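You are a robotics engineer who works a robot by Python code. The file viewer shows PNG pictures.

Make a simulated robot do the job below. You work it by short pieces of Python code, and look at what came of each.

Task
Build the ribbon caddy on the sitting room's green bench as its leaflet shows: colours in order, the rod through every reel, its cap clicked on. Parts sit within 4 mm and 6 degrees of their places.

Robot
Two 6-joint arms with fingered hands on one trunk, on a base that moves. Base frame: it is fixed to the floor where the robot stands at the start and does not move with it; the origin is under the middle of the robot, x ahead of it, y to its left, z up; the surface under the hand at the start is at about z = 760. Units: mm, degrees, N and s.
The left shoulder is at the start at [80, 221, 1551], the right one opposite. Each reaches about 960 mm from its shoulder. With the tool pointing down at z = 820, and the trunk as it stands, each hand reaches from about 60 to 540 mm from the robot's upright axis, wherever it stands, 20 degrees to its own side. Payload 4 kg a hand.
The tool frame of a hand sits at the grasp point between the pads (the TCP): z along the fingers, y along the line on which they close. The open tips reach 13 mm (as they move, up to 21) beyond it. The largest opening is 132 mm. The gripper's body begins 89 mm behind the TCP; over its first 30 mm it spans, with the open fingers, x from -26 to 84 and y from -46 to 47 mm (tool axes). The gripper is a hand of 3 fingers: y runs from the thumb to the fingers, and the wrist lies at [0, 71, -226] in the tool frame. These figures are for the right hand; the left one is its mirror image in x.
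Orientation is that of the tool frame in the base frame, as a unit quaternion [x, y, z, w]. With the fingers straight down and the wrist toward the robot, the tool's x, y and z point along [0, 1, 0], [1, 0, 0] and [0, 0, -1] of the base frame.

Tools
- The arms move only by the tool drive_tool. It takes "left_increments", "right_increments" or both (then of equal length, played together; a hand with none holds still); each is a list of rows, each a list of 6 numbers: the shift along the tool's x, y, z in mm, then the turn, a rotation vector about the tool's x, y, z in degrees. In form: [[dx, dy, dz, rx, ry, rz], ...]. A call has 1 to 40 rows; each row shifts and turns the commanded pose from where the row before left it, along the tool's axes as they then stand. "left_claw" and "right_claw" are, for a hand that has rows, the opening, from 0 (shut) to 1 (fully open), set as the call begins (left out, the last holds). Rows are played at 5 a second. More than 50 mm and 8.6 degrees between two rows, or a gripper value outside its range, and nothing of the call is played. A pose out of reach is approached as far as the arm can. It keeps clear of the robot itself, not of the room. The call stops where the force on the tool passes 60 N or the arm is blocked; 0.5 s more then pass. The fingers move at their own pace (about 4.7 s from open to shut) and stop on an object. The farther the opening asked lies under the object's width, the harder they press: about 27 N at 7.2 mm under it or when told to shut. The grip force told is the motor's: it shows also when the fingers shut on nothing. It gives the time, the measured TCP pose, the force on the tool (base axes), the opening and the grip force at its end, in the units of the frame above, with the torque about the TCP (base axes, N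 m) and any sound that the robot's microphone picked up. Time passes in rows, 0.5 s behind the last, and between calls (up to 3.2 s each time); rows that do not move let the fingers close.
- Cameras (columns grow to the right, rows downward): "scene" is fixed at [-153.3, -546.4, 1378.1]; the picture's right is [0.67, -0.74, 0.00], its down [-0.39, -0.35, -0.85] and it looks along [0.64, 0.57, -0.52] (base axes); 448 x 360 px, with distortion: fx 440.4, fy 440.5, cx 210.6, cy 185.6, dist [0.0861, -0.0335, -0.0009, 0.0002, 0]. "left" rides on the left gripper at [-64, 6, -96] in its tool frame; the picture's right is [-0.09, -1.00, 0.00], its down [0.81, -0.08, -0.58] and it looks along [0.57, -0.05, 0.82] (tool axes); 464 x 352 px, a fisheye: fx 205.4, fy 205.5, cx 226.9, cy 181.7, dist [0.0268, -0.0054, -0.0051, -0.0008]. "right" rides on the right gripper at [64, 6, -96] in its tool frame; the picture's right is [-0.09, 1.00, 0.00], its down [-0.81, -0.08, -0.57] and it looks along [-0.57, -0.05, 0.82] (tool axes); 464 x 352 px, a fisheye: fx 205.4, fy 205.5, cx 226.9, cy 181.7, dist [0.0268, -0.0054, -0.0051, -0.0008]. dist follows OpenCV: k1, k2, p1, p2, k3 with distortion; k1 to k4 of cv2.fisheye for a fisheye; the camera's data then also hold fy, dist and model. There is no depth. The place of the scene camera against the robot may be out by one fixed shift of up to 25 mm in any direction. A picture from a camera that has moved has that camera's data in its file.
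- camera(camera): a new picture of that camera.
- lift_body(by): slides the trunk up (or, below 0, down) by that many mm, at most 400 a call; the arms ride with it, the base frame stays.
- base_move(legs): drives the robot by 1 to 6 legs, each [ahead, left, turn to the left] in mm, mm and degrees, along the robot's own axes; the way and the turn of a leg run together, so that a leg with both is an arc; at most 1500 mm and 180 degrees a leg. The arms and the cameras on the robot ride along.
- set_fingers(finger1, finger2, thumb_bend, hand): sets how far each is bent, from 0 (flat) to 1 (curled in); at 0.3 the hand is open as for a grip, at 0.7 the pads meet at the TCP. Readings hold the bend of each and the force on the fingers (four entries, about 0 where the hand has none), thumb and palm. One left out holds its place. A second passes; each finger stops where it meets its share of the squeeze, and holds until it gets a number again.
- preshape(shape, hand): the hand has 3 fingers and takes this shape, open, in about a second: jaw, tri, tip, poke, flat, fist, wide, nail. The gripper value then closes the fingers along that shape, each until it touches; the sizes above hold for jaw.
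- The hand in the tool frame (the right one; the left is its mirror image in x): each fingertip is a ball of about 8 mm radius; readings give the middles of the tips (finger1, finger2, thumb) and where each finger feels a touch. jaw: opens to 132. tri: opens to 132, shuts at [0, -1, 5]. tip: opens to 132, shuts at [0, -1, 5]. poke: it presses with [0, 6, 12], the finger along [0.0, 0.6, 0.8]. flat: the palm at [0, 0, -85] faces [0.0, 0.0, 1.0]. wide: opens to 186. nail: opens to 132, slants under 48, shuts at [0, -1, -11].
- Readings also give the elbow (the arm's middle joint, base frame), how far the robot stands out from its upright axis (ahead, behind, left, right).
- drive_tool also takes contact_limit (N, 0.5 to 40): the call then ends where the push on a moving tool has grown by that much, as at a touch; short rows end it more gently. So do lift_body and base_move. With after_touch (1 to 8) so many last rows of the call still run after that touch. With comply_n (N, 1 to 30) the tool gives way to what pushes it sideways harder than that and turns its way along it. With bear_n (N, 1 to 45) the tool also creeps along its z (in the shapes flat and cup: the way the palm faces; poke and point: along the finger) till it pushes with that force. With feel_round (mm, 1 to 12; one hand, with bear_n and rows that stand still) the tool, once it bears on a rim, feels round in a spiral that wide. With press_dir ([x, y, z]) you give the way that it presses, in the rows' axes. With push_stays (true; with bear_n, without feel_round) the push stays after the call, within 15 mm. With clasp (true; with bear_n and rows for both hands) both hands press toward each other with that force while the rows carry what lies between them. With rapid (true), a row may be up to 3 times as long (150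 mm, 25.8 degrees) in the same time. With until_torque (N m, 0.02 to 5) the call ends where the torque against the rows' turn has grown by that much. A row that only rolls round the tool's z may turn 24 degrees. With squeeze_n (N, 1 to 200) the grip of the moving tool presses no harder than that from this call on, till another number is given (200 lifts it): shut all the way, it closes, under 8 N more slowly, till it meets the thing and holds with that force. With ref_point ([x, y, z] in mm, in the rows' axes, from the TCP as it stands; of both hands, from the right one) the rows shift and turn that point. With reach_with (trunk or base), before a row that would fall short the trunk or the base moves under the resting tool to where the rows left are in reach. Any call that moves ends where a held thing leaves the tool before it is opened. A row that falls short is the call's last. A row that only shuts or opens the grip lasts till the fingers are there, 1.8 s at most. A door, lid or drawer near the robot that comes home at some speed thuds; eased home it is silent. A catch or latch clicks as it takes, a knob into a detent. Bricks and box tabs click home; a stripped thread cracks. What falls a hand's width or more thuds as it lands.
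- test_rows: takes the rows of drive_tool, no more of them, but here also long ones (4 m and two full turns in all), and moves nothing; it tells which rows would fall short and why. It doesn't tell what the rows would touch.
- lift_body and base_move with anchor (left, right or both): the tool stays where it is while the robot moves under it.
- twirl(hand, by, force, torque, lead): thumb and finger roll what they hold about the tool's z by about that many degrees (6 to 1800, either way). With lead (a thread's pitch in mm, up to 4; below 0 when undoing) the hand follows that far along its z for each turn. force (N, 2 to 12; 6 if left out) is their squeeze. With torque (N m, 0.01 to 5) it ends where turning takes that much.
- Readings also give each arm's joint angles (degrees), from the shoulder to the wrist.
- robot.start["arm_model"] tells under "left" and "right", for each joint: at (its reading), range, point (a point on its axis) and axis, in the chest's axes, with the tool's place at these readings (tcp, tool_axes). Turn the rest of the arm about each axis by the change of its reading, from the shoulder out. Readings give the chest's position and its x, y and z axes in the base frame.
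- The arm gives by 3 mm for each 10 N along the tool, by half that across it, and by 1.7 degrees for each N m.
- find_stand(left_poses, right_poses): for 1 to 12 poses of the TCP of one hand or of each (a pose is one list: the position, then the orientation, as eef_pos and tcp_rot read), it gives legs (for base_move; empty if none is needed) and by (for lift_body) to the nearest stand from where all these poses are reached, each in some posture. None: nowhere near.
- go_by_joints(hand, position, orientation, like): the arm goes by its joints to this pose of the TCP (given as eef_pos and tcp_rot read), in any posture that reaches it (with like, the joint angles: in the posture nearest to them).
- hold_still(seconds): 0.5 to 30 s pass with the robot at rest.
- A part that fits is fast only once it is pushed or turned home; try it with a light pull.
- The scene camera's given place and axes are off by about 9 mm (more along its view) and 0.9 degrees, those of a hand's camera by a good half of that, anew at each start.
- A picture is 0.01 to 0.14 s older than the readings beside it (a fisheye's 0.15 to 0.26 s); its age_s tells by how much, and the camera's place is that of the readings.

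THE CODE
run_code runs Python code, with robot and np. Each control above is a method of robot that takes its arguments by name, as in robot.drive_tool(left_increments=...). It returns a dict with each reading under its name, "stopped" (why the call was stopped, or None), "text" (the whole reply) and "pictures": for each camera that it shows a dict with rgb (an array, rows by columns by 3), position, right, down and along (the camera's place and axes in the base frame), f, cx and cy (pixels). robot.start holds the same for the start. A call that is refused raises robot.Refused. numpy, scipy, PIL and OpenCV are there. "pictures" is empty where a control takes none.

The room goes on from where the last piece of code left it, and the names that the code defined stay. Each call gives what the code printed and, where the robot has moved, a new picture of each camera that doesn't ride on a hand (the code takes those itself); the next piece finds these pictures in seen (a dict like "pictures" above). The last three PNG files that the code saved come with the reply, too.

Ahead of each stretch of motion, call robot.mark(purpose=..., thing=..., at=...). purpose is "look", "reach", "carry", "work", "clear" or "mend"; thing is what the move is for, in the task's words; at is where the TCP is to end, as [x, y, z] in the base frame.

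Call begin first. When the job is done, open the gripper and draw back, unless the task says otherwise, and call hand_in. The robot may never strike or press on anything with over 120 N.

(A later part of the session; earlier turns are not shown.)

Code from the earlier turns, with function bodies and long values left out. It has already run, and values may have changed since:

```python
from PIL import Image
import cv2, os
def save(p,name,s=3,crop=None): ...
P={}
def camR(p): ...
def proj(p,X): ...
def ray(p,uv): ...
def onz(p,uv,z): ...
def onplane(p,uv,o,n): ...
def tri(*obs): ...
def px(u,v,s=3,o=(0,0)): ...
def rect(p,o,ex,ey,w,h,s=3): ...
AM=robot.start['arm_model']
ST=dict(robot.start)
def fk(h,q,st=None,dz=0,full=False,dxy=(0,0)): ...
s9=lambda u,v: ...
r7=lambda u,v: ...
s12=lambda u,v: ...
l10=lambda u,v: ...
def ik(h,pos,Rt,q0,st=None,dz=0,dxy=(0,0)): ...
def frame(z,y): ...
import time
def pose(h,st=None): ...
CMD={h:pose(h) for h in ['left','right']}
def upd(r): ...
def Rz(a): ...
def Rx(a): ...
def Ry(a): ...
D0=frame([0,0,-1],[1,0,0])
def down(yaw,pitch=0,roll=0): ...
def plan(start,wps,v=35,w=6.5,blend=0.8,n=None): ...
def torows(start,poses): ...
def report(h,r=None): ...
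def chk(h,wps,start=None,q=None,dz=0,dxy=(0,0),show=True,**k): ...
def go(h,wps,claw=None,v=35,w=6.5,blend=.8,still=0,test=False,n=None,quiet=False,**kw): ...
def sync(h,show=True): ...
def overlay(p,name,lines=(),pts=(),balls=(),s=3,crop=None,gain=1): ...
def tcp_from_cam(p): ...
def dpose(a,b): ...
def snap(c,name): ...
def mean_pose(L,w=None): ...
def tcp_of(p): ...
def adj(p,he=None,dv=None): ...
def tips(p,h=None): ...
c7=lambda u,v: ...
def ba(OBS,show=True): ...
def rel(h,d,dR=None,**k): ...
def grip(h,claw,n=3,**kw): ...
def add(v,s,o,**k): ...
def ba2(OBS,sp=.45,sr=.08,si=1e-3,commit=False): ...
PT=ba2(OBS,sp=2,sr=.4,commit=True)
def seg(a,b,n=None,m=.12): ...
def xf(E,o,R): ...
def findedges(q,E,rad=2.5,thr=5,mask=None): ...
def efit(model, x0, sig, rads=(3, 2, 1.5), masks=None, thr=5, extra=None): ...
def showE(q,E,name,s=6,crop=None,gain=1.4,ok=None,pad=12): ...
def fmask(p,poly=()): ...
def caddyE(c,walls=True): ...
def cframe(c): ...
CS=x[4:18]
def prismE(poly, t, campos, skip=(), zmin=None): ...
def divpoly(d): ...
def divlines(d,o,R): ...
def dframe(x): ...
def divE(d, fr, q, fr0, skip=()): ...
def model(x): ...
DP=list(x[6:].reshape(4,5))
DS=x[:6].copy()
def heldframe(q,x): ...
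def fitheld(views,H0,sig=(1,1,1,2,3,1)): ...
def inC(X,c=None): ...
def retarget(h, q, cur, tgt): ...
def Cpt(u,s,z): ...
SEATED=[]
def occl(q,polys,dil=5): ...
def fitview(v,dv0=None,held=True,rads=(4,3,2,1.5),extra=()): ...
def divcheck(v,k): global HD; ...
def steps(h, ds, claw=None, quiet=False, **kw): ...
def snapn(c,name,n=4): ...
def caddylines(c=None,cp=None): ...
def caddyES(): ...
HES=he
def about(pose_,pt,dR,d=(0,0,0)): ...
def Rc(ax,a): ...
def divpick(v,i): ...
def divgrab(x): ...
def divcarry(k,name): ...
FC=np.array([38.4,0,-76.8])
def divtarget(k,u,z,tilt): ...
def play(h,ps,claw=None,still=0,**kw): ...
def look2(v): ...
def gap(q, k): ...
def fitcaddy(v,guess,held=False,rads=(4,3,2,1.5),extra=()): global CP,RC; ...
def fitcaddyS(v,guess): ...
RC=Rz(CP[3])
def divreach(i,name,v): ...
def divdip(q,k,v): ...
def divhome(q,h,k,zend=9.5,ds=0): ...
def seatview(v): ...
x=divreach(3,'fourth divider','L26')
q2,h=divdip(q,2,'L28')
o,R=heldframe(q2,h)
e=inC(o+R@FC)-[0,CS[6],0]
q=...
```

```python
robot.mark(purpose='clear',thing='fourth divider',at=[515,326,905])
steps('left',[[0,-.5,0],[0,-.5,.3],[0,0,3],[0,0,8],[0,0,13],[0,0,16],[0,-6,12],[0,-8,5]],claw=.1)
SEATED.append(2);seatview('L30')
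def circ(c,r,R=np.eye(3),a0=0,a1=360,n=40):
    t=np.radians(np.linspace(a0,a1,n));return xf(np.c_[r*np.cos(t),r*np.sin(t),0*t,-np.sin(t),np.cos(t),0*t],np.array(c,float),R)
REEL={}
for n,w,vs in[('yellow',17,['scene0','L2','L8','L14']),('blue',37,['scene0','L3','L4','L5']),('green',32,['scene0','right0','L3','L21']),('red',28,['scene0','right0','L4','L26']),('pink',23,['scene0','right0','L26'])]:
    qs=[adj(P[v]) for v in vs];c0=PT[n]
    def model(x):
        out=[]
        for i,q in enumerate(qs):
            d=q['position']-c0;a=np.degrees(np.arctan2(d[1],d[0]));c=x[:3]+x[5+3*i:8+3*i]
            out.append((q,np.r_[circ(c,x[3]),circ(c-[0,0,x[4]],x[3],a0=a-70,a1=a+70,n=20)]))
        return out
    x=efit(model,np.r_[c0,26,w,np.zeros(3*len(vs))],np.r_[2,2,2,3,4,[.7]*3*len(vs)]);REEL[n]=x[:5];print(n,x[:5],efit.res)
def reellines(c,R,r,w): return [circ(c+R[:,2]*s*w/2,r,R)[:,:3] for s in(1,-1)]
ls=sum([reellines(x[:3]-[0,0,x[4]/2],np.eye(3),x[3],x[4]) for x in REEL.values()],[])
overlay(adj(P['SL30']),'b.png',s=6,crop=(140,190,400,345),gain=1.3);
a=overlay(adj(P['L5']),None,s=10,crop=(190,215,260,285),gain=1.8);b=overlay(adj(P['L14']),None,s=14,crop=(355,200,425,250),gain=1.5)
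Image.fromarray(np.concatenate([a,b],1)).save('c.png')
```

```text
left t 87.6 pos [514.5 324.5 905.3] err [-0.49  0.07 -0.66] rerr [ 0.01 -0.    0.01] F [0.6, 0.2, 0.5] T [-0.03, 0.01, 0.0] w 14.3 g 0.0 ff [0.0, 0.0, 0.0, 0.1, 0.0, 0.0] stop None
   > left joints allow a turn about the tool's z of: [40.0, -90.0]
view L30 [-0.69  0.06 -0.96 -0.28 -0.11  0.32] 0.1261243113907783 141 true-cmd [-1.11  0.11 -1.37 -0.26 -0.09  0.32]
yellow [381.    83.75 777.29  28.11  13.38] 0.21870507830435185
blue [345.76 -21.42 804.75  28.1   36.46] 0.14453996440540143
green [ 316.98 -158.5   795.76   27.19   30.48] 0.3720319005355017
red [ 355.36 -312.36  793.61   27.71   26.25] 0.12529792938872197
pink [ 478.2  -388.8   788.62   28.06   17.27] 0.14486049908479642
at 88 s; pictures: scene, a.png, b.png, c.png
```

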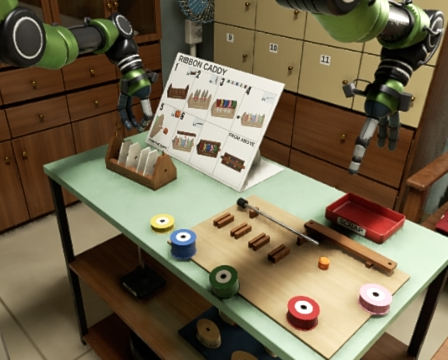

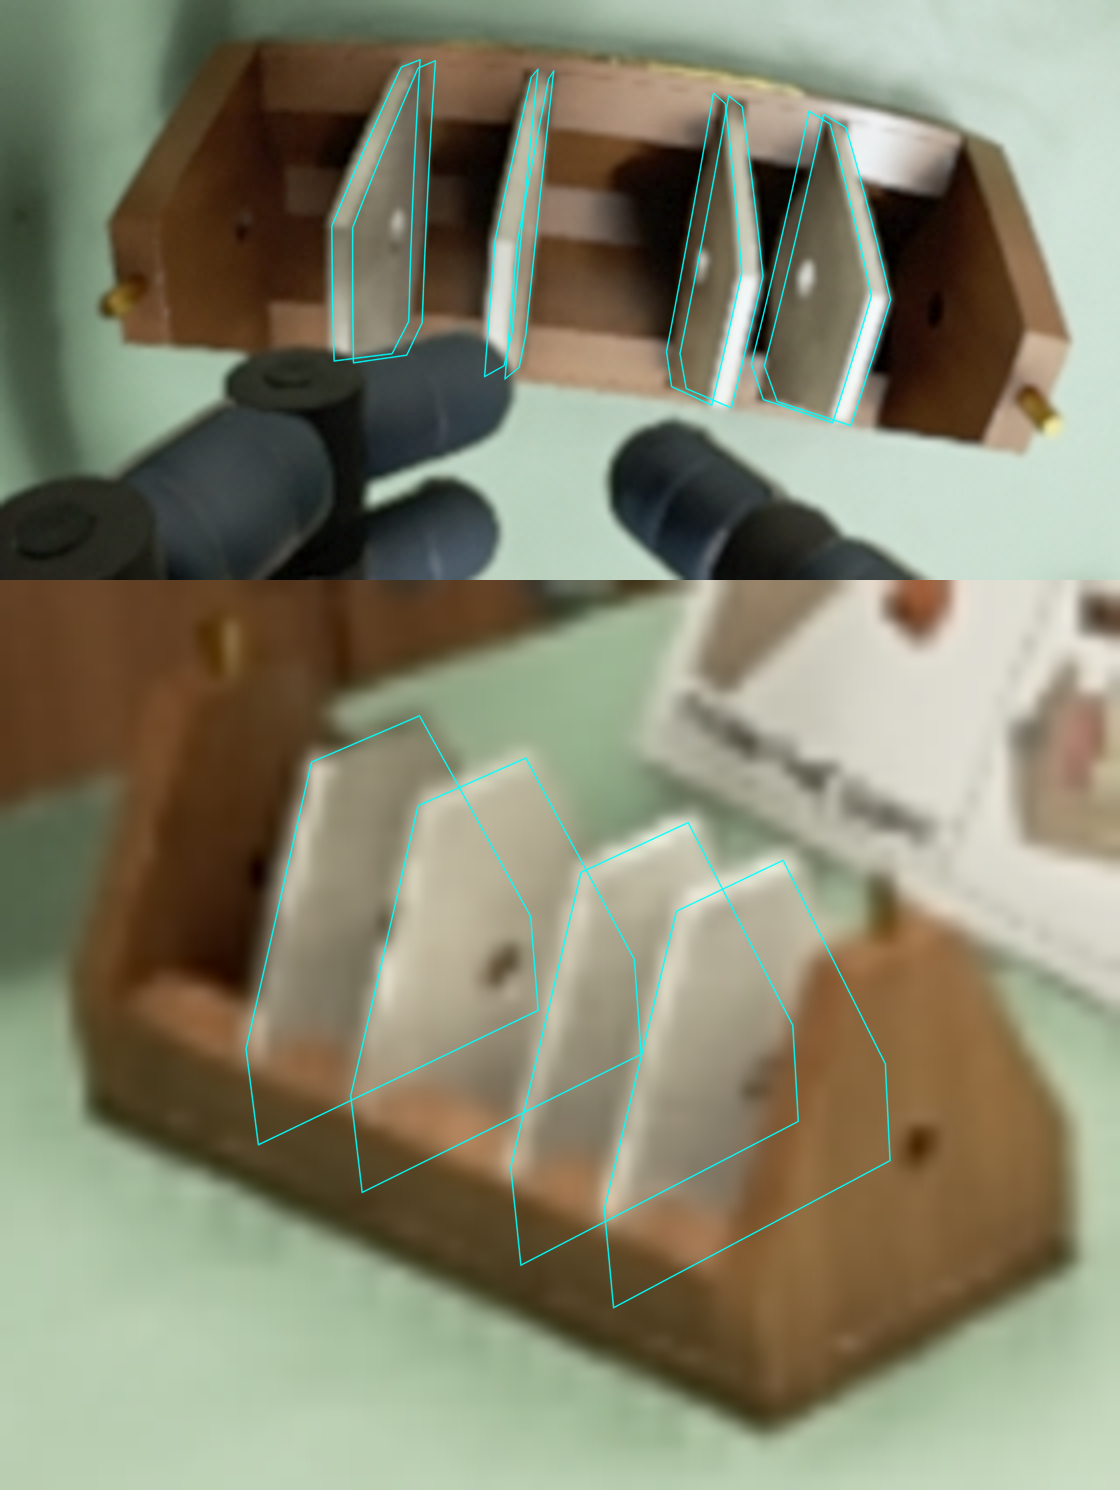

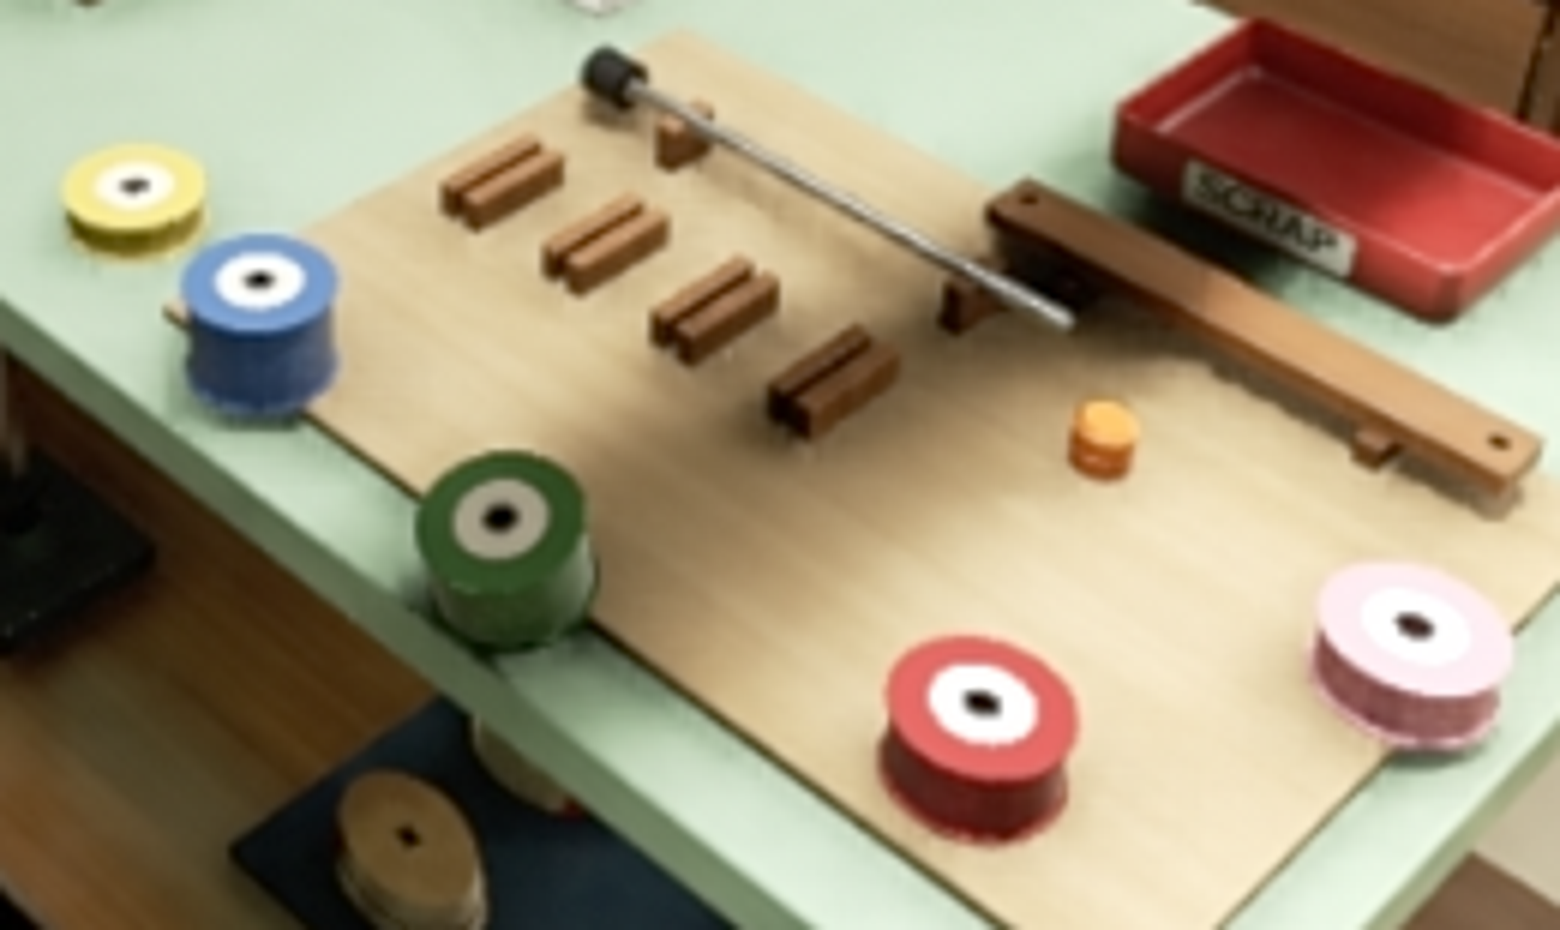

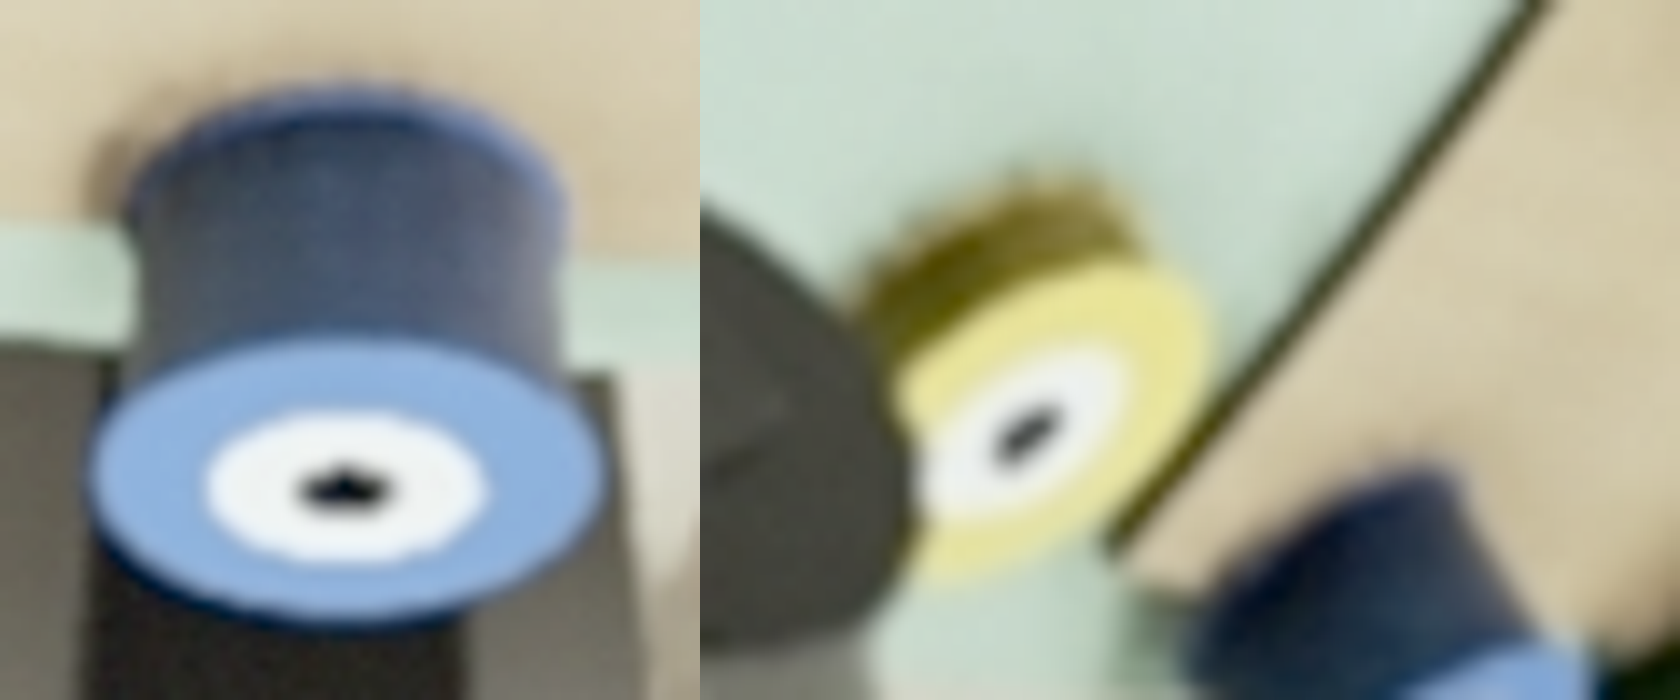

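```python
FJ={}
for v,w,uvs in[('L8',0,[(535,450),(355,568),(820,590),(1022,680)]),('L3',38.8,[(420,450),(255,580),(900,590),(1095,697)]),('L2',79,[(318,460),(183,595),(990,598),(1150,722)]),('L1',132,[(243,462),(180,597),(1060,592),(1125,714)])]:
    q=adj(P[v]);o,R=q['T'];FJ[w]=np.array([(R.T@(onplane(q,px(*uv),o+R[:,0]*x,R[:,0])-o))[1:] for uv,x in zip(uvs,[-20.5,-22,0,-10])]);print(w,FJ[w].ravel())
def handballs(w,wf=(None,None)):
    J=lambda w:np.array([[np.interp(w,list(FJ),[FJ[k][i,j] for k in FJ]) for j in(0,1)] for i in range(4)]);B=[]
    for x,w2 in zip((-12,12),wf):
        w2=w if w2 is None else w2;j=J(w2);c=[[x,7.5+w2/2,5,8],[x,*j[0],8.5],[x,*j[1],9.5],[x,28,-92,10]]
        B+=[np.linspace(c[i],c[i+1],7) for i in range(3)]
    j=J(w);c=[[0,-9-w/2,4,8],[0,*j[2],8.5],[0,*j[3],10],[0,-28,-92,11]];B+=[np.linspace(c[i],c[i+1],7) for i in range(3)]
    B.append(np.array([[x,y,z,14] for x in(-14,0,14) for y in(-32,-16,0,16,32) for z in(-99,-112,-125)]+[[-68,6,-105,17],[-48,6,-112,10],[30,10,-115,14]]))
    return np.concatenate(B)
def polydist(pts,poly):
    poly=np.array(poly,float);a=poly;b=np.roll(poly,-1,0);d=b-a;t=np.clip(((pts[:,None]-a)*d).sum(-1)/(d*d).sum(-1),0,1)
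    dist=np.linalg.norm(pts[:,None]-(a+t[...,None]*d),axis=-1).min(1);cr_=d[:,0]*(pts[:,None,1]-a[:,1])-d[:,1]*(pts[:,None,0]-a[:,0])
    return np.where((cr_>=0).all(1)|(cr_<=0).all(1),0,dist)
WALL=[(14,87),(-14,87),(-43.8,30),(-43.8,0),(43.8,0),(43.8,30)];DIV=[(14.3,86.5),(-14.3,86.5),(-39.3,31),(-39.3,9),(39.3,9),(39.3,31)];PEG=[(3,100),(-3,100),(-3,87),(3,87)]
OBST=[(WALL,0,11.8),(WALL,187,198.8),(PEG,3,9),(PEG,190,196),([(44,30),(-44,30),(-44,0),(44,0)],0,198.8)]+[(DIV,s-2,s+2) for s in CS[4:8]]
def clear(X,r): return min((np.hypot(polydist(X[:,[0,2]],pl),np.maximum(0,np.maximum(a-X[:,1],X[:,1]-b)))-r).min() for pl,a,b in OBST)
BAY=dict(red=27.5,yellow=58.35,blue=94.4,pink=132.9,green=168.7);WID=dict(red=25.5,yellow=16,blue=36,pink=21,green=30.6)
def placeR(alpha,pitch,sg=1):
    # sg=1: hand leans to -s, fingers on the far side; sg=-1: turned half round
    return Ry(-pitch)@Rz(0 if sg==1 else 180)@Rx(alpha)@D0
HB=handballs(52)
for n in BAY:
  for sg in(1,-1):
    out=[]
    for al in(20,30,40,50,60,75,90):
        best=(99,0)
        for pit in(0,10,20,30,40):
            R=placeR(al,pit*sg,sg);X=(HB[:,:3]-[0,-1.5,5])@R.T
            for dz in range(0,60,2):
                if dz>=best[0]:break
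                if clear(X+[0,BAY[n],45+dz],HB[:,3])>.5:best=(dz,pit);break
        out.append((al,)+best)
    print(n,sg,out)
```

```text
0 [ 22.65 -12.44  35.4  -43.34 -21.86 -13.07 -41.47 -41.88]
38.8 [ 39.11 -14.26  45.99 -46.86 -36.24 -11.78 -52.14 -45.18]
79 [ 53.68 -18.49  53.7  -50.56 -53.72 -12.59 -59.61 -50.1 ]
132 [ 66.61 -19.85  53.88 -50.92 -71.39  -9.65 -55.79 -48.4 ]
red 1 [(20, 10, 30), (30, 10, 20), (40, 8, 20), (50, 14, 10), (60, 12, 10), (75, 18, 10), (90, 20, 0)]
red -1 [(20, 10, 20), (30, 8, 20), (40, 18, 10), (50, 40, 0), (60, 56, 40), (75, 99, 0), (90, 99, 0)]
yellow 1 [(20, 10, 20), (30, 12, 20), (40, 16, 10), (50, 16, 10), (60, 14, 10), (75, 18, 10), (90, 20, 0)]
yellow -1 [(20, 10, 20), (30, 12, 20), (40, 28, 30), (50, 54, 0), (60, 99, 0), (75, 99, 0), (90, 99, 0)]
blue 1 [(20, 0, 0), (30, 0, 0), (40, 0, 10), (50, 10, 30), (60, 26, 30), (75, 50, 0), (90, 99, 0)]
blue -1 [(20, 0, 0), (30, 6, 0), (40, 0, 10), (50, 10, 20), (60, 28, 30), (75, 56, 0), (90, 99, 0)]
pink 1 [(20, 10, 20), (30, 10, 20), (40, 30, 30), (50, 54, 0), (60, 99, 0), (75, 99, 0), (90, 99, 0)]
pink -1 [(20, 10, 20), (30, 10, 20), (40, 8, 20), (50, 12, 10), (60, 10, 10), (75, 14, 10), (90, 18, 10)]
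green 1 [(20, 6, 10), (30, 4, 10), (40, 18, 10), (50, 40, 10), (60, 58, 40), (75, 99, 0), (90, 99, 0)]
green -1 [(20, 6, 20), (30, 6, 20), (40, 6, 20), (50, 8, 10), (60, 8, 10), (75, 14, 10), (90, 18, 0)]
at 88 s; pictures: none, as the robot has not moved
```

```python
def margin(h,q):
    rg=np.array(AM[h]['range']);m=np.minimum(q-rg[:,0],rg[:,1]-q);m[2]=99;m[3]=min(q[3]-20,147-q[3]);return m.min()
def reach(h,p,R,dz=0,dxy=(0,0)):
    best=(-99,None)
    for q0 in([0,20,0,70,0,-80,0],[0,20,0,70,30,-70,110],[0,20,0,70,-30,-70,-110]):
        q,e=ik(h,np.array(p,float),R,q0,dz=dz,dxy=dxy);m=margin(h,q) if e<1 else -20-min(e,70)
        if m>best[0]:best=(m,q)
        if e<1:break
    return best
def pickR(yaw,al,sig): return down(yaw)@Ry(sig*(90-al))
def plR(al,sig,pit,flip=0): return RC@Ry(-pit*(-1 if flip else 1))@down(180*flip)@Ry(-sig*al)
t=time.time()
cfg=dict(yellow=(60,10,[1]),blue=(25,5,[1,-1]),green=(30,12,[1,-1]),red=(38,20,[1]),pink=(43,20,[-1]))
for dz in(0,-150,-280):
  for n,(al,pit,sgs) in cfg.items():
    for h in('left','right'):
      for sig in(-1,1):
        o=[]
        for flip in(0,1):
            R=plR(al,sig,pit,flip)
            if np.sign(R[1,2]) in sgs:
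                m,q=reach(h,Cpt(0,BAY[n],60),R,dz);m2,_=reach(h,Cpt(0,BAY[n],140),R,dz)
                if min(m,m2)>0:o.append((flip,int(min(m,m2)),np.round(q[[3,4,5,6]]).astype(int).tolist()))
        if o:
            pk=[(yaw,int(reach(h,REEL[n][:3],pickR(yaw,al,sig),dz)[0])) for yaw in range(-150,181,30)]
            print(dz,n,h,sig,'place',o,'pick',[p for p in pk if p[1]>0])
print(time.time()-t)
```

```text
0 blue left -1 place [(1, 16, [56, -136, 49, -37])] pick [(30, 25), (60, 36), (90, 32), (120, 9)]
0 green left -1 place [(0, 5, [37, -24, -92, 16]), (1, 7, [28, 47, -53, 134])] pick [(30, 22), (60, 5), (90, 7)]
0 red left -1 place [(0, 5, [29, -19, -89, 43])] pick []
0 red left 1 place [(1, 1, [36, -46, -52, -155])] pick []
-150 yellow right 1 place [(1, 20, [52, 43, -20, -151])] pick [(-150, 24), (-90, 46), (-60, 48), (-30, 26), (0, 4), (120, 4), (150, 14), (180, 28)]
-150 blue left -1 place [(1, 1, [90, 34, -71, 163])] pick [(30, 25), (60, 35), (90, 36), (120, 27), (150, 28), (180, 12)]
-150 blue right 1 place [(1, 24, [45, -16, -42, -116])] pick [(-150, 29), (-120, 29), (-90, 34), (-60, 33), (-30, 15), (150, 3), (180, 12)]
-150 green left -1 place [(1, 5, [76, 36, -79, 159])] pick [(0, 18), (30, 51), (60, 42), (90, 24), (120, 20), (150, 4)]
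-150 green left 1 place [(1, 5, [91, -23, -64, 166])] pick [(-150, 34), (-120, 22), (120, 22), (150, 55), (180, 49)]
-150 red right -1 place [(0, 15, [50, 38, -88, 9])] pick [(-150, 8), (60, 25), (90, 26), (120, 7), (150, 45), (180, 24)]
-150 red right 1 place [(1, 33, [54, 14, -47, -133])] pick [(-120, 27), (-90, 17), (120, 11), (150, 27), (180, 44)]
-280 yellow left 1 place [(1, 0, [97, -57, -81, 172])] pick [(-150, 14), (-120, 16), (120, 14), (150, 5), (180, 7)]
-280 yellow right -1 place [(0, 8, [55, 60, -100, 6])] pick [(-150, 2), (-120, 8), (-90, 13), (120, 11), (150, 27), (180, 26)]
-280 yellow right 1 place [(1, 46, [80, 21, -41, -126])] pick [(-150, 9), (-120, 1), (-90, 26), (-60, 27), (-30, 12), (180, 13)]
-280 blue left 1 place [(1, 2, [114, -21, -82, 170])] pick [(-150, 21), (-120, 25), (120, 4), (150, 38), (180, 2)]
-280 blue right -1 place [(0, 0, [37, 39, -104, 33])] pick [(-150, 32), (-120, 6), (120, 23), (150, 20)]
-280 blue right 1 place [(1, 39, [70, -12, -64, -123])] pick [(-150, 2), (-90, 10), (-60, 20), (-30, 8), (180, 3)]
-280 green left 1 place [(1, 13, [109, -20, -84, 158])] pick [(-150, 31), (-120, 13), (60, 1), (90, 15), (150, 3), (180, 29)]
-280 green right 1 place [(1, 27, [48, -7, -56, -117])] pick [(-150, 5), (-120, 3), (-90, 11), (180, 9)]
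-280 red left 1 place [(1, 2, [99, -35, -95, 169])] pick [(-150, 33), (-120, 15), (150, 19), (180, 46)]
-280 red right -1 place [(0, 0, [75, 39, -106, 24])] pick [(60, 16), (90, 13), (180, 10)]
-280 red right 1 place [(1, 34, [77, 11, -69, -127])] pick [(-150, 11), (-120, 13), (-90, 7), (150, 8)]
25.836054801940918
at 88 s; pictures: none, as the robot has not moved
```

```python
cfg=dict(red=(40,20),pink=(30,20),green=(30,12),blue=(30,5),yellow=(65,10))
for dz in(-180,-220,-260):
  for n,(al,pit) in cfg.items():
    R=plR(al,1,pit,1);m,q=reach('right',Cpt(0,BAY[n],50),R,dz)
    print(dz,n,int(m),np.round(q),[(yaw,int(reach('right',REEL[n][:3],pickR(yaw,al,1),dz)[0])) for yaw in range(-135,-29,15)])
  print('left',reach('left',[480,490,950],down(170),dz),reach('left',[480,490,950],down(170),0))
q=adj(P['right0']);print('bench edge',onz(q,[px(238,558),px(520,556),px(700,555),px(938,552)],762),'mat',onz(q,[px(252,538),px(648,532)],766))
q=adj(P['L26']);print('front',onz(adj(P['L4']),[px(850,660),px(1220,652)],762),onz(adj(P['L7']),[px(200,511),px(760,632)],760))
print(DP);overlay(q,'a.png',pts=PT.values(),gain=1.2);
```

```text
-180 red 39 [ -36.   27.    0.   59.   15.  -49. -132.] [(-135, 25), (-120, 26), (-105, 31), (-90, 15), (-75, 1), (-60, -57), (-45, -90), (-30, -90)]
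-180 pink -26 [ -46.   55.    0.   12.    2.  -34. -122.] [(-135, 44), (-120, 45), (-105, 44), (-90, 25), (-75, 10), (-60, -26), (-45, -60), (-30, -33)]
-180 green -31 [ -51.   55.    0.   12.  -13.  -29. -109.] [(-135, 34), (-120, 26), (-105, 20), (-90, 18), (-75, 24), (-60, 7), (-45, -34), (-30, -70)]
-180 blue 33 [ -47.   32.    0.   53.  -11.  -42. -118.] [(-135, 13), (-120, 31), (-105, 4), (-90, -23), (-75, 29), (-60, 31), (-45, 33), (-30, 14)]
-180 yellow 16 [ -36.   21.    0.   56.   51.  -20. -155.] [(-135, 5), (-120, -28), (-105, 20), (-90, 42), (-75, 42), (-60, 43), (-45, 32), (-30, 20)]
left (np.float64(20.128535799268903), array([ 40.34,  14.11,   0.  , 109.65,  29.75, -94.87, 140.01])) (np.float64(45.237523477774815), array([ 40.36,   7.98,   0.  ,  86.71,  31.8 , -69.76, 125.11]))
-220 red 42 [ -36.   26.    0.   67.   13.  -56. -130.] [(-135, 23), (-120, 23), (-105, 25), (-90, 12), (-75, -27), (-60, -71), (-45, -90), (-30, -90)]
-220 pink 12 [ -46.   48.    0.   33.    2.  -48. -122.] [(-135, 39), (-120, 40), (-105, 41), (-90, 22), (-75, 7), (-60, -43), (-45, -81), (-30, -55)]
-220 green 7 [ -51.   51.    0.   27.   -9.  -40. -114.] [(-135, 14), (-120, 13), (-105, 9), (-90, 15), (-75, 22), (-60, 4), (-45, -43), (-30, -82)]
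-220 blue 41 [ -47.   31.    0.   62.  -10.  -50. -120.] [(-135, 7), (-120, 2), (-105, -28), (-90, 9), (-75, 27), (-60, 29), (-45, 31), (-30, 11)]
-220 yellow 31 [ -36.   18.    0.   66.   38.  -26. -141.] [(-135, 1), (-120, -21), (-105, 21), (-90, 35), (-75, 35), (-60, 37), (-45, 28), (-30, 15)]
left (np.float64(14.686641645984068), array([  40.34,   17.24,    0.  ,  112.8 ,   30.17, -100.31,  143.18])) (np.float64(45.237523477774815), array([ 40.36,   7.98,   0.  ,  86.71,  31.8 , -69.76, 125.11]))
-260 red 44 [ -36.   27.    0.   74.   13.  -63. -128.] [(-135, 16), (-120, 16), (-105, 18), (-90, 9), (-75, -38), (-60, -84), (-45, -90), (-30, -90)]
-260 pink 24 [ -46.   46.    0.   44.    1.  -57. -122.] [(-135, 32), (-120, 33), (-105, 36), (-90, 19), (-75, 4), (-60, -57), (-45, -90), (-30, -83)]
-260 green 21 [ -51.   47.    0.   41.   -7.  -50. -116.] [(-135, 8), (-120, 7), (-105, -21), (-90, 12), (-75, 19), (-60, 1), (-45, -52), (-30, -90)]
-260 blue 48 [ -47.   31.    0.   68.   -9.  -56. -122.] [(-135, 0), (-120, -31), (-105, -28), (-90, 19), (-75, 20), (-60, 21), (-45, 24), (-30, 9)]
-260 yellow 39 [ -36.   17.    0.   74.   30.  -32. -132.] [(-135, -26), (-120, 2), (-105, 21), (-90, 29), (-75, 29), (-60, 31), (-45, 23), (-30, 11)]
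left (np.float64(9.364957580070211), array([  40.34,   20.97,    0.  ,  115.25,   30.89, -105.64,  146.4 ])) (np.float64(45.237523477774815), array([ 40.36,   7.98,   0.  ,  86.71,  31.8 , -69.76, 125.11]))
bench edge [[ 281.11 -405.05  762.  ]
 [ 515.77 -421.89  762.  ]
 [ 631.59 -430.87  762.  ]
 [ 789.47 -442.34  762.  ]] mat [[ 310.77 -386.38  766.  ]
 [ 601.51 -408.06  766.  ]]
front [[ 303.62 -107.47  762.  ]
 [ 280.22 -405.83  762.  ]] [[356.97 563.86 760.  ]
 [323.26 181.7  760.  ]]
[array([482.03, -19.38, 842.59,  -4.58,   0.29]), array([477.88, -74.35, 842.86,  -4.53,   0.42]), array([ 473.25, -129.89,  842.3 ,   -5.08,    0.57]), array([ 468.72, -185.06,  842.82,   -2.56,   -0.71])]
at 88 s; pictures: a.png
```

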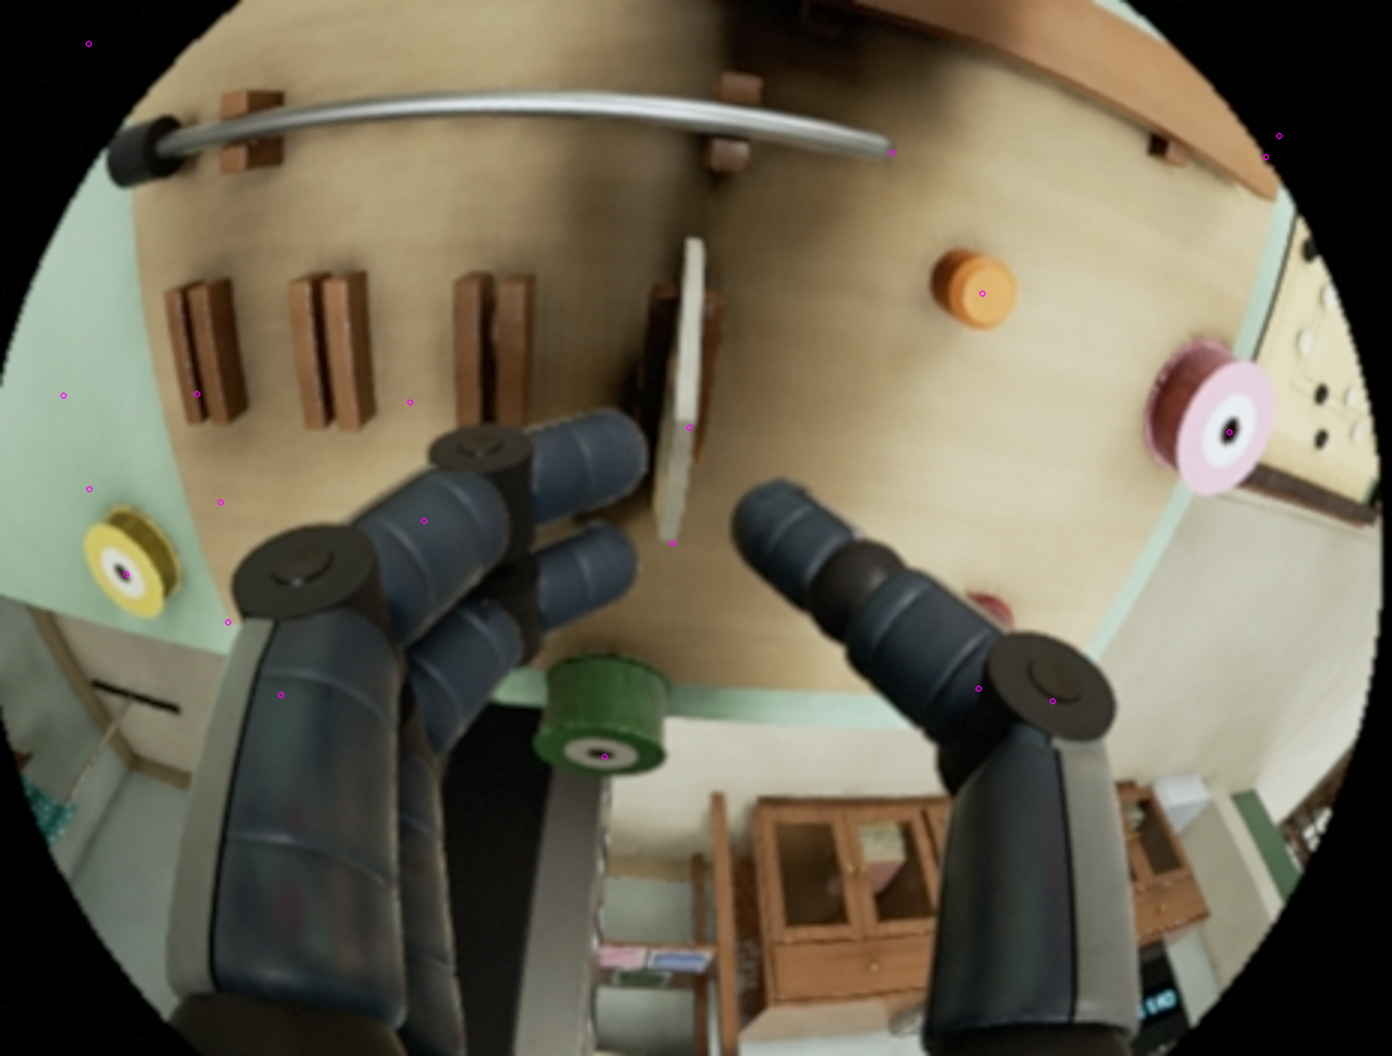

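```python
DZ=-235
for n,(al,pit) in cfg.items():
    R=plR(al,1,pit,1);m,q0=reach('right',Cpt(0,BAY[n],140),R,DZ)
    for yaw in(-135,-110,-90,-70,-50,-30):
        c=REEL[n][:3];print(n,yaw,end=' ')
        q=chk('right',[(c+[0,0,70],pickR(yaw,al,1)),(c-[0,0,10],None)],start=(Cpt(0,BAY[n],140),R),q=q0,dz=DZ,show=False);print('      end',np.round(q))
wl=[([505,370,935],down(115)),([480,490,950],down(170))]
chk('left',wl,show=False)
wr=[([600,-275,985],down(-25)@Ry(8)),([480,-295,1040],down(-75)@Ry(30)),([335,-305,1090],pickR(-105,45,1))]
q=chk('right',wr);print(ik('right',np.array([335,-305,1090+DZ]),pickR(-105,45,1),q,dz=DZ))
```

```text
red -135 min [ -42.  -50.    0.   84.  -66.  -89. -172.] max [ -17.   27.    0.  137.   11.  -19. -127.] err 70
      end [ -17.  -45.    0.  119.  -66.  -19. -172.]
red -110 min [ -47.  -60.    0.   84. -120.  -83. -172.] max [  48.   27.    0.  138.   11.   78. -127.] err 112
      end [  48.  -38.    0.  123. -119.   75. -150.]
red -90 min [-107.  -66.    0.   84.  -91.  -79. -172.] max [ -30.   27.    0.  141.   11.  -29. -115.] err 136
      end [-107.  -66.    0.  108.  -91.  -58. -115.]
red -70 min [-107.  -66.    0.   84. -119.  -76. -172.] max [-29.  27.   0. 142.  16. -24. -96.] err 167
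      end [-107.  -66.    0.   93. -119.  -54.  -96.]
red -50 min [-107.  -66.    0.   79. -147.  -74. -172.] max [-28.  27.   0. 142.  21. -19. -79.] err 200
      end [-107.  -66.    0.   79. -147.  -61.  -79.]
red -30 min [-107.  -66.    0.   68. -164.  -75. -172.] max [-27.  27.   0. 141.  27. -13. -74.] err 235
      end [-107.  -66.    0.   70. -164.  -68.  -76.]
pink -135 min [ -46.  -29.    0.   58. -149.  -88. -172.] max [  21.   44.    0.  120.    1.   34. -103.] err 105
      end [  21.  -23.    0.  109. -135.   26. -120.]
pink -110 min [ -46.  -34.    0.   59. -139.  -83. -172.] max [  41.   44.    0.  128.    1.   69. -103.] err 136
      end [  41.  -19.    0.  105. -113.   66. -153.]
pink -90 min [ -46.  -35.    0.   59. -134.  -79. -172.] max [ 50.  44.   0. 129.   1.  96. -97.] err 157
      end [  50.  -10.    0.   98. -113.   93. -163.]
pink -70 min [ -46.  -36.    0.   59. -123.  -75. -172.] max [  52.   44.    0.  126.    3.  115. -103.] err 184
      end [  52.    1.    0.   87. -116.  113. -172.]
pink -50 min [ -46.  -36.    0.   59. -119.  -72. -172.] max [ 45.  44.   0. 124.   9. 115. -98.] err 207
      end [  44.    6.    0.   83. -119.  115. -172.]
pink -30 min [ -46.  -35.    0.   59. -123.  -70. -172.] max [ 37.  44.   0. 123.  13. 115. -93.] err 230
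      end [  37.    9.    0.   80. -123.  115. -172.]
green -135 min [ -72.  -35.    0.   57.  -69.  -88. -172.] max [ -51.   45.    0.  129.   -7.  -64. -119.] err 8
      end [ -72.  -34.    0.  116.  -69.  -71. -159.]
green -110 min [ -70.  -49.    0.   57.  -75.  -79. -172.] max [ -51.   45.    0.  134.   -7.  -39. -120.] err 31
      end [ -65.  -47.    0.  120.  -75.  -39. -161.]
green -90 min [ -67.  -58.    0.   57. -107.  -73. -172.] max [  12.   45.    0.  135.   -7.   53. -120.] err 54
      end [  12.  -51.    0.  121. -104.   52. -168.]
green -70 min [-107.  -66.    0.   57. -101.  -69. -172.] max [ -51.   45.    0.  134.   -7.  -11. -120.] err 82
      end [-107.  -66.    0.  118. -101.  -43. -127.]
green -50 min [ -63.  -51.    0.   57. -118.  -65. -172.] max [  35.   45.    0.  134.   -1.  115. -120.] err 116
      end [  35.  -31.    0.  117. -118.  115. -172.]
green -30 min [ -62.  -38.    0.   57. -120.  -63. -172.] max [  21.   45.    0.  129.    5.  115. -102.] err 146
      end [  21.  -26.    0.  114. -120.  115. -172.]
blue -135 min [ -75.  -13.    0.   78.  -67.  -85. -172.] max [ -48.   32.    0.  114.   -9.  -67. -125.] err 17
      end [ -75.  -13.    0.  103.  -67.  -77. -166.]
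blue -110 min [ -78.  -28.    0.   78.  -67.  -74. -172.] max [ -47.   32.    0.  122.   -9.  -52. -125.] err 41
      end [ -75.  -26.    0.  113.  -65.  -52. -172.]
blue -90 min [ -74.  -39.    0.   78.  -71.  -69. -172.] max [ -47.   32.    0.  125.   -9.  -24. -125.] err 62
      end [ -67.  -36.    0.  114.  -71.  -24. -172.]
blue -70 min [ -67.  -41.    0.   78. -138.  -66. -172.] max [ -32.   32.    0.  133.   -8.   38. -112.] err 87
      end [ -32.  -39.    0.  120. -117.   34. -142.]
blue -50 min [ -63.  -34.    0.   78. -129.  -66. -172.] max [ -7.  32.   0. 131.  -3.  78. -99.] err 116
      end [  -7.  -33.    0.  117. -112.   76. -161.]
blue -30 min [ -61.  -26.    0.   78. -118.  -66. -172.] max [  1.  32.   0. 125.   5. 106. -94.] err 140
      end [   1.  -23.    0.  111. -114.  104. -167.]
yellow -135 min [ -61.   -2.    0.   86.  -32.  -78. -172.] max [ -36.   17.    0.  113.   23.  -43. -125.] err 15
      end [ -60.   -2.    0.  103.  -31.  -67. -171.]
yellow -110 min [ -69.  -11.    0.   86.  -36.  -68. -172.] max [ -36.   17.    0.  116.   24.  -42. -126.] err 97
      end [ -67.  -10.    0.  105.  -36.  -51. -172.]
yellow -90 min [ -74.  -20.    0.   86.  -44.  -64. -172.] max [ -35.   17.    0.  117.   28.  -34. -127.] err 158
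      end [ -71.  -18.    0.  104.  -44.  -34. -172.]
yellow -70 min [ -76.  -29.    0.   85.  -56.  -61. -172.] max [ -34.   17.    0.  117.   37.  -13. -127.] err 211
      end [ -70.  -24.    0.  100.  -56.  -13. -172.]
yellow -50 min [ -74.  -31.    0.   85. -138.  -60. -172.] max [-33.  17.   0. 118.  44.  92. -90.] err 258
      end [ -35.   -7.    0.  109. -138.   83. -103.]
yellow -30 min [ -71.  -26.    0.   85. -133.  -60. -172.] max [-29.  17.   0. 116.  49. 107. -84.] err 294
      end [ -31.   -2.    0.  104. -133.  100. -119.]
min [ 21.   8.   0.  73.  32. -97.  77.] max [ 40.  13.   0.  87.  40. -70. 125.] err 0
[ 633. -269.  979.] [   5.   49.   26.   -1. -114.   -3.] 
[ 627. -270.  980.] [   6.   48.   27.    2. -115.   -0.] X4
[ 618. -272.  981.] [   8.   47.   27.    6. -115.    4.] X12
[ 610. -273.  983.] [   9.   46.   29.   11. -115.    8.] X20
[ 600. -275.  986.] [  11.   44.   32.   16. -115.   12.] X30
[ 588. -277.  991.] [  13.   38.   41.   21. -115.   17.] X43
[ 574. -279.  997.] [  14.   27.   61.   27. -115.   25.] X50
[ 560. -282. 1003.] [  15.   19.   75.   32. -115.   31.] X47
[ 546. -284. 1010.] [  17.   14.   84.   36. -115.   36.] X40
[ 532. -286. 1016.] [  20.   10.   91.   40. -115.   40.] X30
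[ 518. -289. 1023.] [  22.    6.   97.   43. -115.   44.] X18
[ 504. -291. 1029.] [  25.    3.  102.   47. -115.   48.] X6
[ 489. -293. 1036.] [  27.   -1.  107.   49. -113.   50.] 
[ 470. -295. 1043.] [  30.   -6.  113.   51. -110.   52.] 
[ 445. -297. 1052.] [  33.  -12.  119.   52. -106.   52.] 
[ 418. -299. 1061.] [  36.  -18.  125.   53. -102.   52.] 
[ 390. -301. 1071.] [ 41. -25. 130.  54. -98.  50.] 
[ 364. -303. 1080.] [ 46. -32. 134.  55. -95.  46.] 
[ 344. -304. 1087.] [ 51. -37. 136.  57. -94.  43.] 
[ 335. -305. 1090.] [ 54. -39. 137.  57. -93.  41.] 
(array([ 53.54, -38.67,   0.  , 137.39,  57.31, -93.42,  40.94]), np.float64(1.3351273392483618e-12))
at 88 s; pictures: none, as the robot has not moved
```

```python
def chk2(h,wps,start=None,q=None,dz=0,**k):
    ps=plan(start or CMD[h],wps,**k);q=ST[h+'_joint angles'] if q is None else q;M=[];E=[]
    for p,R in ps:
        q,e=ik(h,p,R,q,dz=dz);M.append(margin(h,q));E.append(e)
    return q,min(M),max(E)
for DZ in(-210,-240):
 for n,(al,pit) in cfg.items():
    R=plR(al,1,pit,1);m,q0=reach('right',Cpt(0,BAY[n],140),R,DZ);print(DZ,n,int(reach('right',Cpt(0,BAY[n],52),R,DZ)[0]))
    for yaw in(160,175,190,205,215):
        c=REEL[n][:3]
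        q,m,e=chk2('right',[(c+[0,0,50],pickR(yaw,al,1)),(c-[0,0,10],None)],start=(Cpt(0,BAY[n],140),R),q=q0,dz=DZ);print('    ',yaw,int(m),int(e),np.round(q))
```

```text
-210 red 41
     160 8 0 [ -19.  -15.    0.  104.  -60.  -83. -155.]
     175 2 0 [ -21.  -22.    0.  110.  -59.  -71. -161.]
     190 0 10 [ -21.  -29.    0.  114.  -57.  -56. -167.]
     205 0 31 [ -18.  -36.    0.  116.  -57.  -38. -172.]
     215 0 44 [ -16.  -40.    0.  116.  -61.  -27. -172.]
-210 pink 9
     160 1 0 [  -6.    4.    0.   79.  -68.  -70. -160.]
     175 0 20 [  -5.   -4.    0.   88.  -67.  -57. -168.]
     190 0 42 [  -3.  -12.    0.   94.  -67.  -40. -172.]
     205 0 62 [   2.  -18.    0.   96.  -73.  -20. -172.]
     215 0 75 [   9.  -21.    0.   96.  -78.   -3. -172.]
-210 green 2
     160 0 1 [ -49.   -2.    0.   88.  -64. -110. -145.]
     175 7 0 [ -55.   -8.    0.   94.  -66. -103. -149.]
     190 11 0 [ -61.  -15.    0.   99.  -67.  -94. -152.]
     205 8 0 [ -67.  -22.    0.  105.  -68.  -85. -154.]
     215 6 0 [ -70.  -27.    0.  108.  -69.  -78. -155.]
-210 blue 40
     160 0 26 [ -57.   18.    0.   62.  -60. -115. -137.]
     175 3 0 [ -62.   12.    0.   71.  -64. -108. -144.]
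     190 11 0 [ -67.    6.    0.   80.  -66. -100. -151.]
     205 8 0 [ -71.   -2.    0.   88.  -67.  -90. -156.]
     215 5 0 [ -73.   -7.    0.   94.  -68.  -83. -159.]
-210 yellow 28
     160 8 0 [ -57.   18.    0.   74.  -45. -102. -118.]
     175 16 0 [ -59.   14.    0.   80.  -46.  -94. -128.]
     190 24 0 [ -61.    9.    0.   86.  -45.  -85. -138.]
     205 17 0 [ -61.    4.    0.   92.  -41.  -76. -150.]
     215 8 0 [ -61.    1.    0.   96.  -38.  -70. -158.]
-240 red 43
     160 4 0 [ -19.  -15.    0.  109.  -60.  -85. -160.]
     175 0 3 [ -21.  -22.    0.  115.  -58.  -73. -165.]
     190 0 22 [ -21.  -30.    0.  120.  -55.  -58. -172.]
     205 0 40 [ -21.  -38.    0.  121.  -58.  -43. -172.]
     215 0 53 [ -20.  -42.    0.  121.  -61.  -31. -172.]
-240 pink 19
     160 0 11 [  -6.    3.    0.   85.  -67.  -72. -165.]
     175 0 35 [  -6.   -5.    0.   94.  -65.  -59. -172.]
     190 0 56 [  -4.  -13.    0.   97.  -68.  -42. -172.]
     205 0 75 [   1.  -20.    0.  100.  -73.  -22. -172.]
     215 0 87 [   8.  -23.    0.  100.  -78.   -5. -172.]
-240 green 16
     160 0 15 [ -49.   -3.    0.   93.  -66. -113. -150.]
     175 4 0 [ -55.   -9.    0.   99.  -67. -105. -154.]
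     190 6 0 [ -61.  -16.    0.  105.  -67.  -96. -156.]
     205 3 0 [ -67.  -23.    0.  111.  -68.  -87. -158.]
     215 1 0 [ -70.  -28.    0.  114.  -68.  -80. -159.]
-240 blue 45
     160 0 39 [ -56.   17.    0.   68.  -62. -115. -142.]
     175 1 0 [ -62.   11.    0.   78.  -65. -111. -149.]
     190 8 0 [ -67.    5.    0.   86.  -67. -102. -155.]
     205 3 0 [ -71.   -2.    0.   94.  -67.  -92. -160.]
     215 0 0 [ -73.   -7.    0.   99.  -67.  -85. -164.]
-240 yellow 36
     160 5 0 [ -57.   18.    0.   79.  -46. -105. -121.]
     175 13 0 [ -59.   14.    0.   85.  -46.  -97. -132.]
     190 21 0 [ -61.    9.    0.   91.  -45.  -88. -142.]
     205 13 0 [ -61.    5.    0.   97.  -41.  -80. -153.]
     215 5 0 [ -61.    1.    0.  101.  -37.  -74. -162.]
at 88 s; pictures: none, as the robot has not moved
```

```python
IDX=[0,1,3,4,5,6]
KM={h:dict(a=[np.array(AM[h]['axis'][i])/np.linalg.norm(AM[h]['axis'][i]) for i in IDX],p=[np.array(AM[h]['point'][i]) for i in IDX],at=np.array(AM[h]['at'])[IDX],rg=np.array(AM[h]['range'])[IDX],tcp=np.array(AM[h]['tcp']),T=np.array(AM[h]['tool_axes']).T) for h in AM}
for m in KM.values():
    m['K']=[np.array([[0,-a[2],a[1]],[a[2],0,-a[0]],[-a[1],a[0],0]]) for a in m['a']];m['K2']=[k@k for k in m['K']]
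I3=np.eye(3)
def fik(h,pos,Rt,q0,dz=0,dxy=(0,0)):
    # unbounded Newton IK on the same branch; joint limits are judged afterwards
    m=KM[h];C=np.array(ST['chest axes']).T;c=np.array(ST['chest position'])+[dxy[0],dxy[1],dz];pos=C.T@(pos-c);Rt=C.T@Rt;x=np.array(q0,float)[IDX]
    for it in range(25):
        R=I3;t=np.zeros(3);A=[];Pp=[];th=np.radians(x-m['at'])
        for i in range(6):
            A.append(R@m['a'][i]);Pp.append(R@m['p'][i]+t);Ri=I3+np.sin(th[i])*m['K'][i]+(1-np.cos(th[i]))*m['K2'][i];t=t+R@(m['p'][i]-Ri@m['p'][i]);R=R@Ri
        p=R@m['tcp']+t;E=Rt@(R@m['T']).T;e=np.r_[pos-p,150*np.array([E[2,1]-E[1,2],E[0,2]-E[2,0],E[1,0]-E[0,1]])];en=np.linalg.norm(e)+(1000 if np.trace(E)<1 else 0)
        if en<.3:break
        A=np.array(A);J=np.r_[np.cross(A,p-np.array(Pp)).T,300*A.T];d=np.linalg.solve(J.T@J+50*np.eye(6),J.T@e);d*=min(1,.4/np.abs(d).max());x=x+np.degrees(d)
    q=np.zeros(7);q[IDX]=x;return q,en
def along(h,ps,q,dz=0,dxy=(0,0)):
    mm=99
    for p,R in ps:
        q,e=fik(h,p,R,q,dz,dxy)
        if e>1:return q,-99
        mm=min(mm,margin(h,q),abs(q[5])-8)
    return q,mm
def seedq(h,p,R,dz,dxy):
    best=(-99,None)
    for j in(0,120,-120):
        q,e=fik(h,p,R,[0,20,0,70,0,-70,j],dz,dxy)
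        if e<1:
            q=(q+180)%360-180
            if q[5]<0 and margin(h,q)>best[0]:best=(margin(h,q),q)
    return best
cands={}
for n,opts in dict(red=[(40,20,1),(36,15,-1)],pink=[(30,20,1),(42,15,-1)],green=[(30,12,1),(32,15,-1)],blue=[(33,5,1),(35,8,-1)],yellow=[(65,10,1)]).items():
    for al,pit,sg in opts:
        for flip in(0,1):
            sig=sg if flip else -sg;R=plR(al,sig,pit,flip);c=REEL[n][:3]
            for yaw in range(-165,181,15):
                if abs((yaw-180*flip+180)%360-180)>125:continue
                cands.setdefault((n,al,pit,sig,flip),{})[yaw]=plan((Cpt(0,BAY[n],52),R),[(Cpt(0,BAY[n],140),R),(c+[0,0,50],pickR(yaw,al,sig)),(c-[0,0,10],None)],v=120,w=25,blend=.2)
t=time.time()
for dxy,dz in[((0,0),0),((0,0),-80),((0,0),-150),((0,0),-210),((0,100),-110),((0,100),-150),((0,180),-60),((0,180),-110),((0,-150),-80),((0,-150),-150),((0,-250),-120)]:
    print(dxy,dz)
    for h in('left','right'):
        best={}
        for key,pl in cands.items():
            n,al,pit,sig,flip=key;m,q=seedq(h,Cpt(0,BAY[n],52),plR(al,sig,pit,flip),dz,dxy)
            if m<0:continue
            for yaw,ps in pl.items():
                mm=min(m,along(h,ps,q,dz,dxy)[1])
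                if mm>best.get(n,[0])[0]:best[n]=(int(mm),sig,flip,yaw)
        print('   ',h,best)
print(time.time()-t)
```

```text
(0, 0) 0
    left {'green': (3, -1, 0, 60), 'blue': (18, -1, 1, 60)}
    right {}
(0, 0) -80
    left {'green': (1, -1, 1, 60), 'blue': (9, -1, 1, 60), 'yellow': (7, 1, 1, -90)}
    right {}
(0, 0) -150
    left {'green': (5, -1, 1, 60), 'blue': (2, -1, 1, 75)}
    right {'red': (16, 1, 1, 150), 'blue': (20, 1, 1, -165)}
(0, 0) -210
    left {'green': (4, 1, 1, 90)}
    right {'red': (8, 1, 1, 150), 'pink': (6, 1, 1, 150), 'green': (2, 1, 1, 180), 'blue': (12, 1, 1, -165), 'yellow': (24, 1, 1, -165)}
(0, 100) -110
    left {'blue': (5, 1, 1, -120), 'yellow': (9, 1, 1, -105)}
    right {'red': (21, 1, 1, 135), 'pink': (12, 1, 1, 150), 'green': (13, 1, 1, 180), 'blue': (23, 1, 1, -165)}
(0, 100) -150
    left {'blue': (0, 1, 1, -105), 'yellow': (2, 1, 1, -105)}
    right {'red': (16, 1, 1, 135), 'pink': (12, 1, 1, 135), 'green': (18, 1, 1, 180), 'blue': (17, 1, 1, -165), 'yellow': (0, 1, 1, 180)}
(0, 180) -60
    left {'green': (4, 1, 1, 180), 'blue': (19, 1, 1, -120)}
    right {'red': (8, 1, 1, 150), 'pink': (7, -1, 0, 75), 'green': (20, 1, 1, 180), 'blue': (24, 1, 1, 180)}
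(0, 180) -110
    left {'green': (0, 1, 1, -150), 'blue': (13, 1, 1, -120)}
    right {'red': (15, 1, 1, 120), 'pink': (5, 1, 1, 150), 'green': (20, 1, 1, 165), 'blue': (23, 1, 1, 180)}
(0, -150) -80
    left {'red': (9, -1, 1, 60), 'green': (22, 1, 1, 120), 'blue': (14, -1, 1, 90)}
    right {}
(0, -150) -150
    left {'red': (6, 1, 1, 105), 'pink': (6, -1, 1, 90), 'green': (13, -1, 1, 60), 'blue': (16, -1, 1, 90)}
    right {}
(0, -250) -120
    left {'red': (15, 1, 1, 120), 'pink': (2, 1, 1, 150), 'green': (20, 1, 1, 150), 'blue': (20, 1, 1, 180)}
    right {}
10.480057001113892
at 88 s; pictures: none, as the robot has not moved
```

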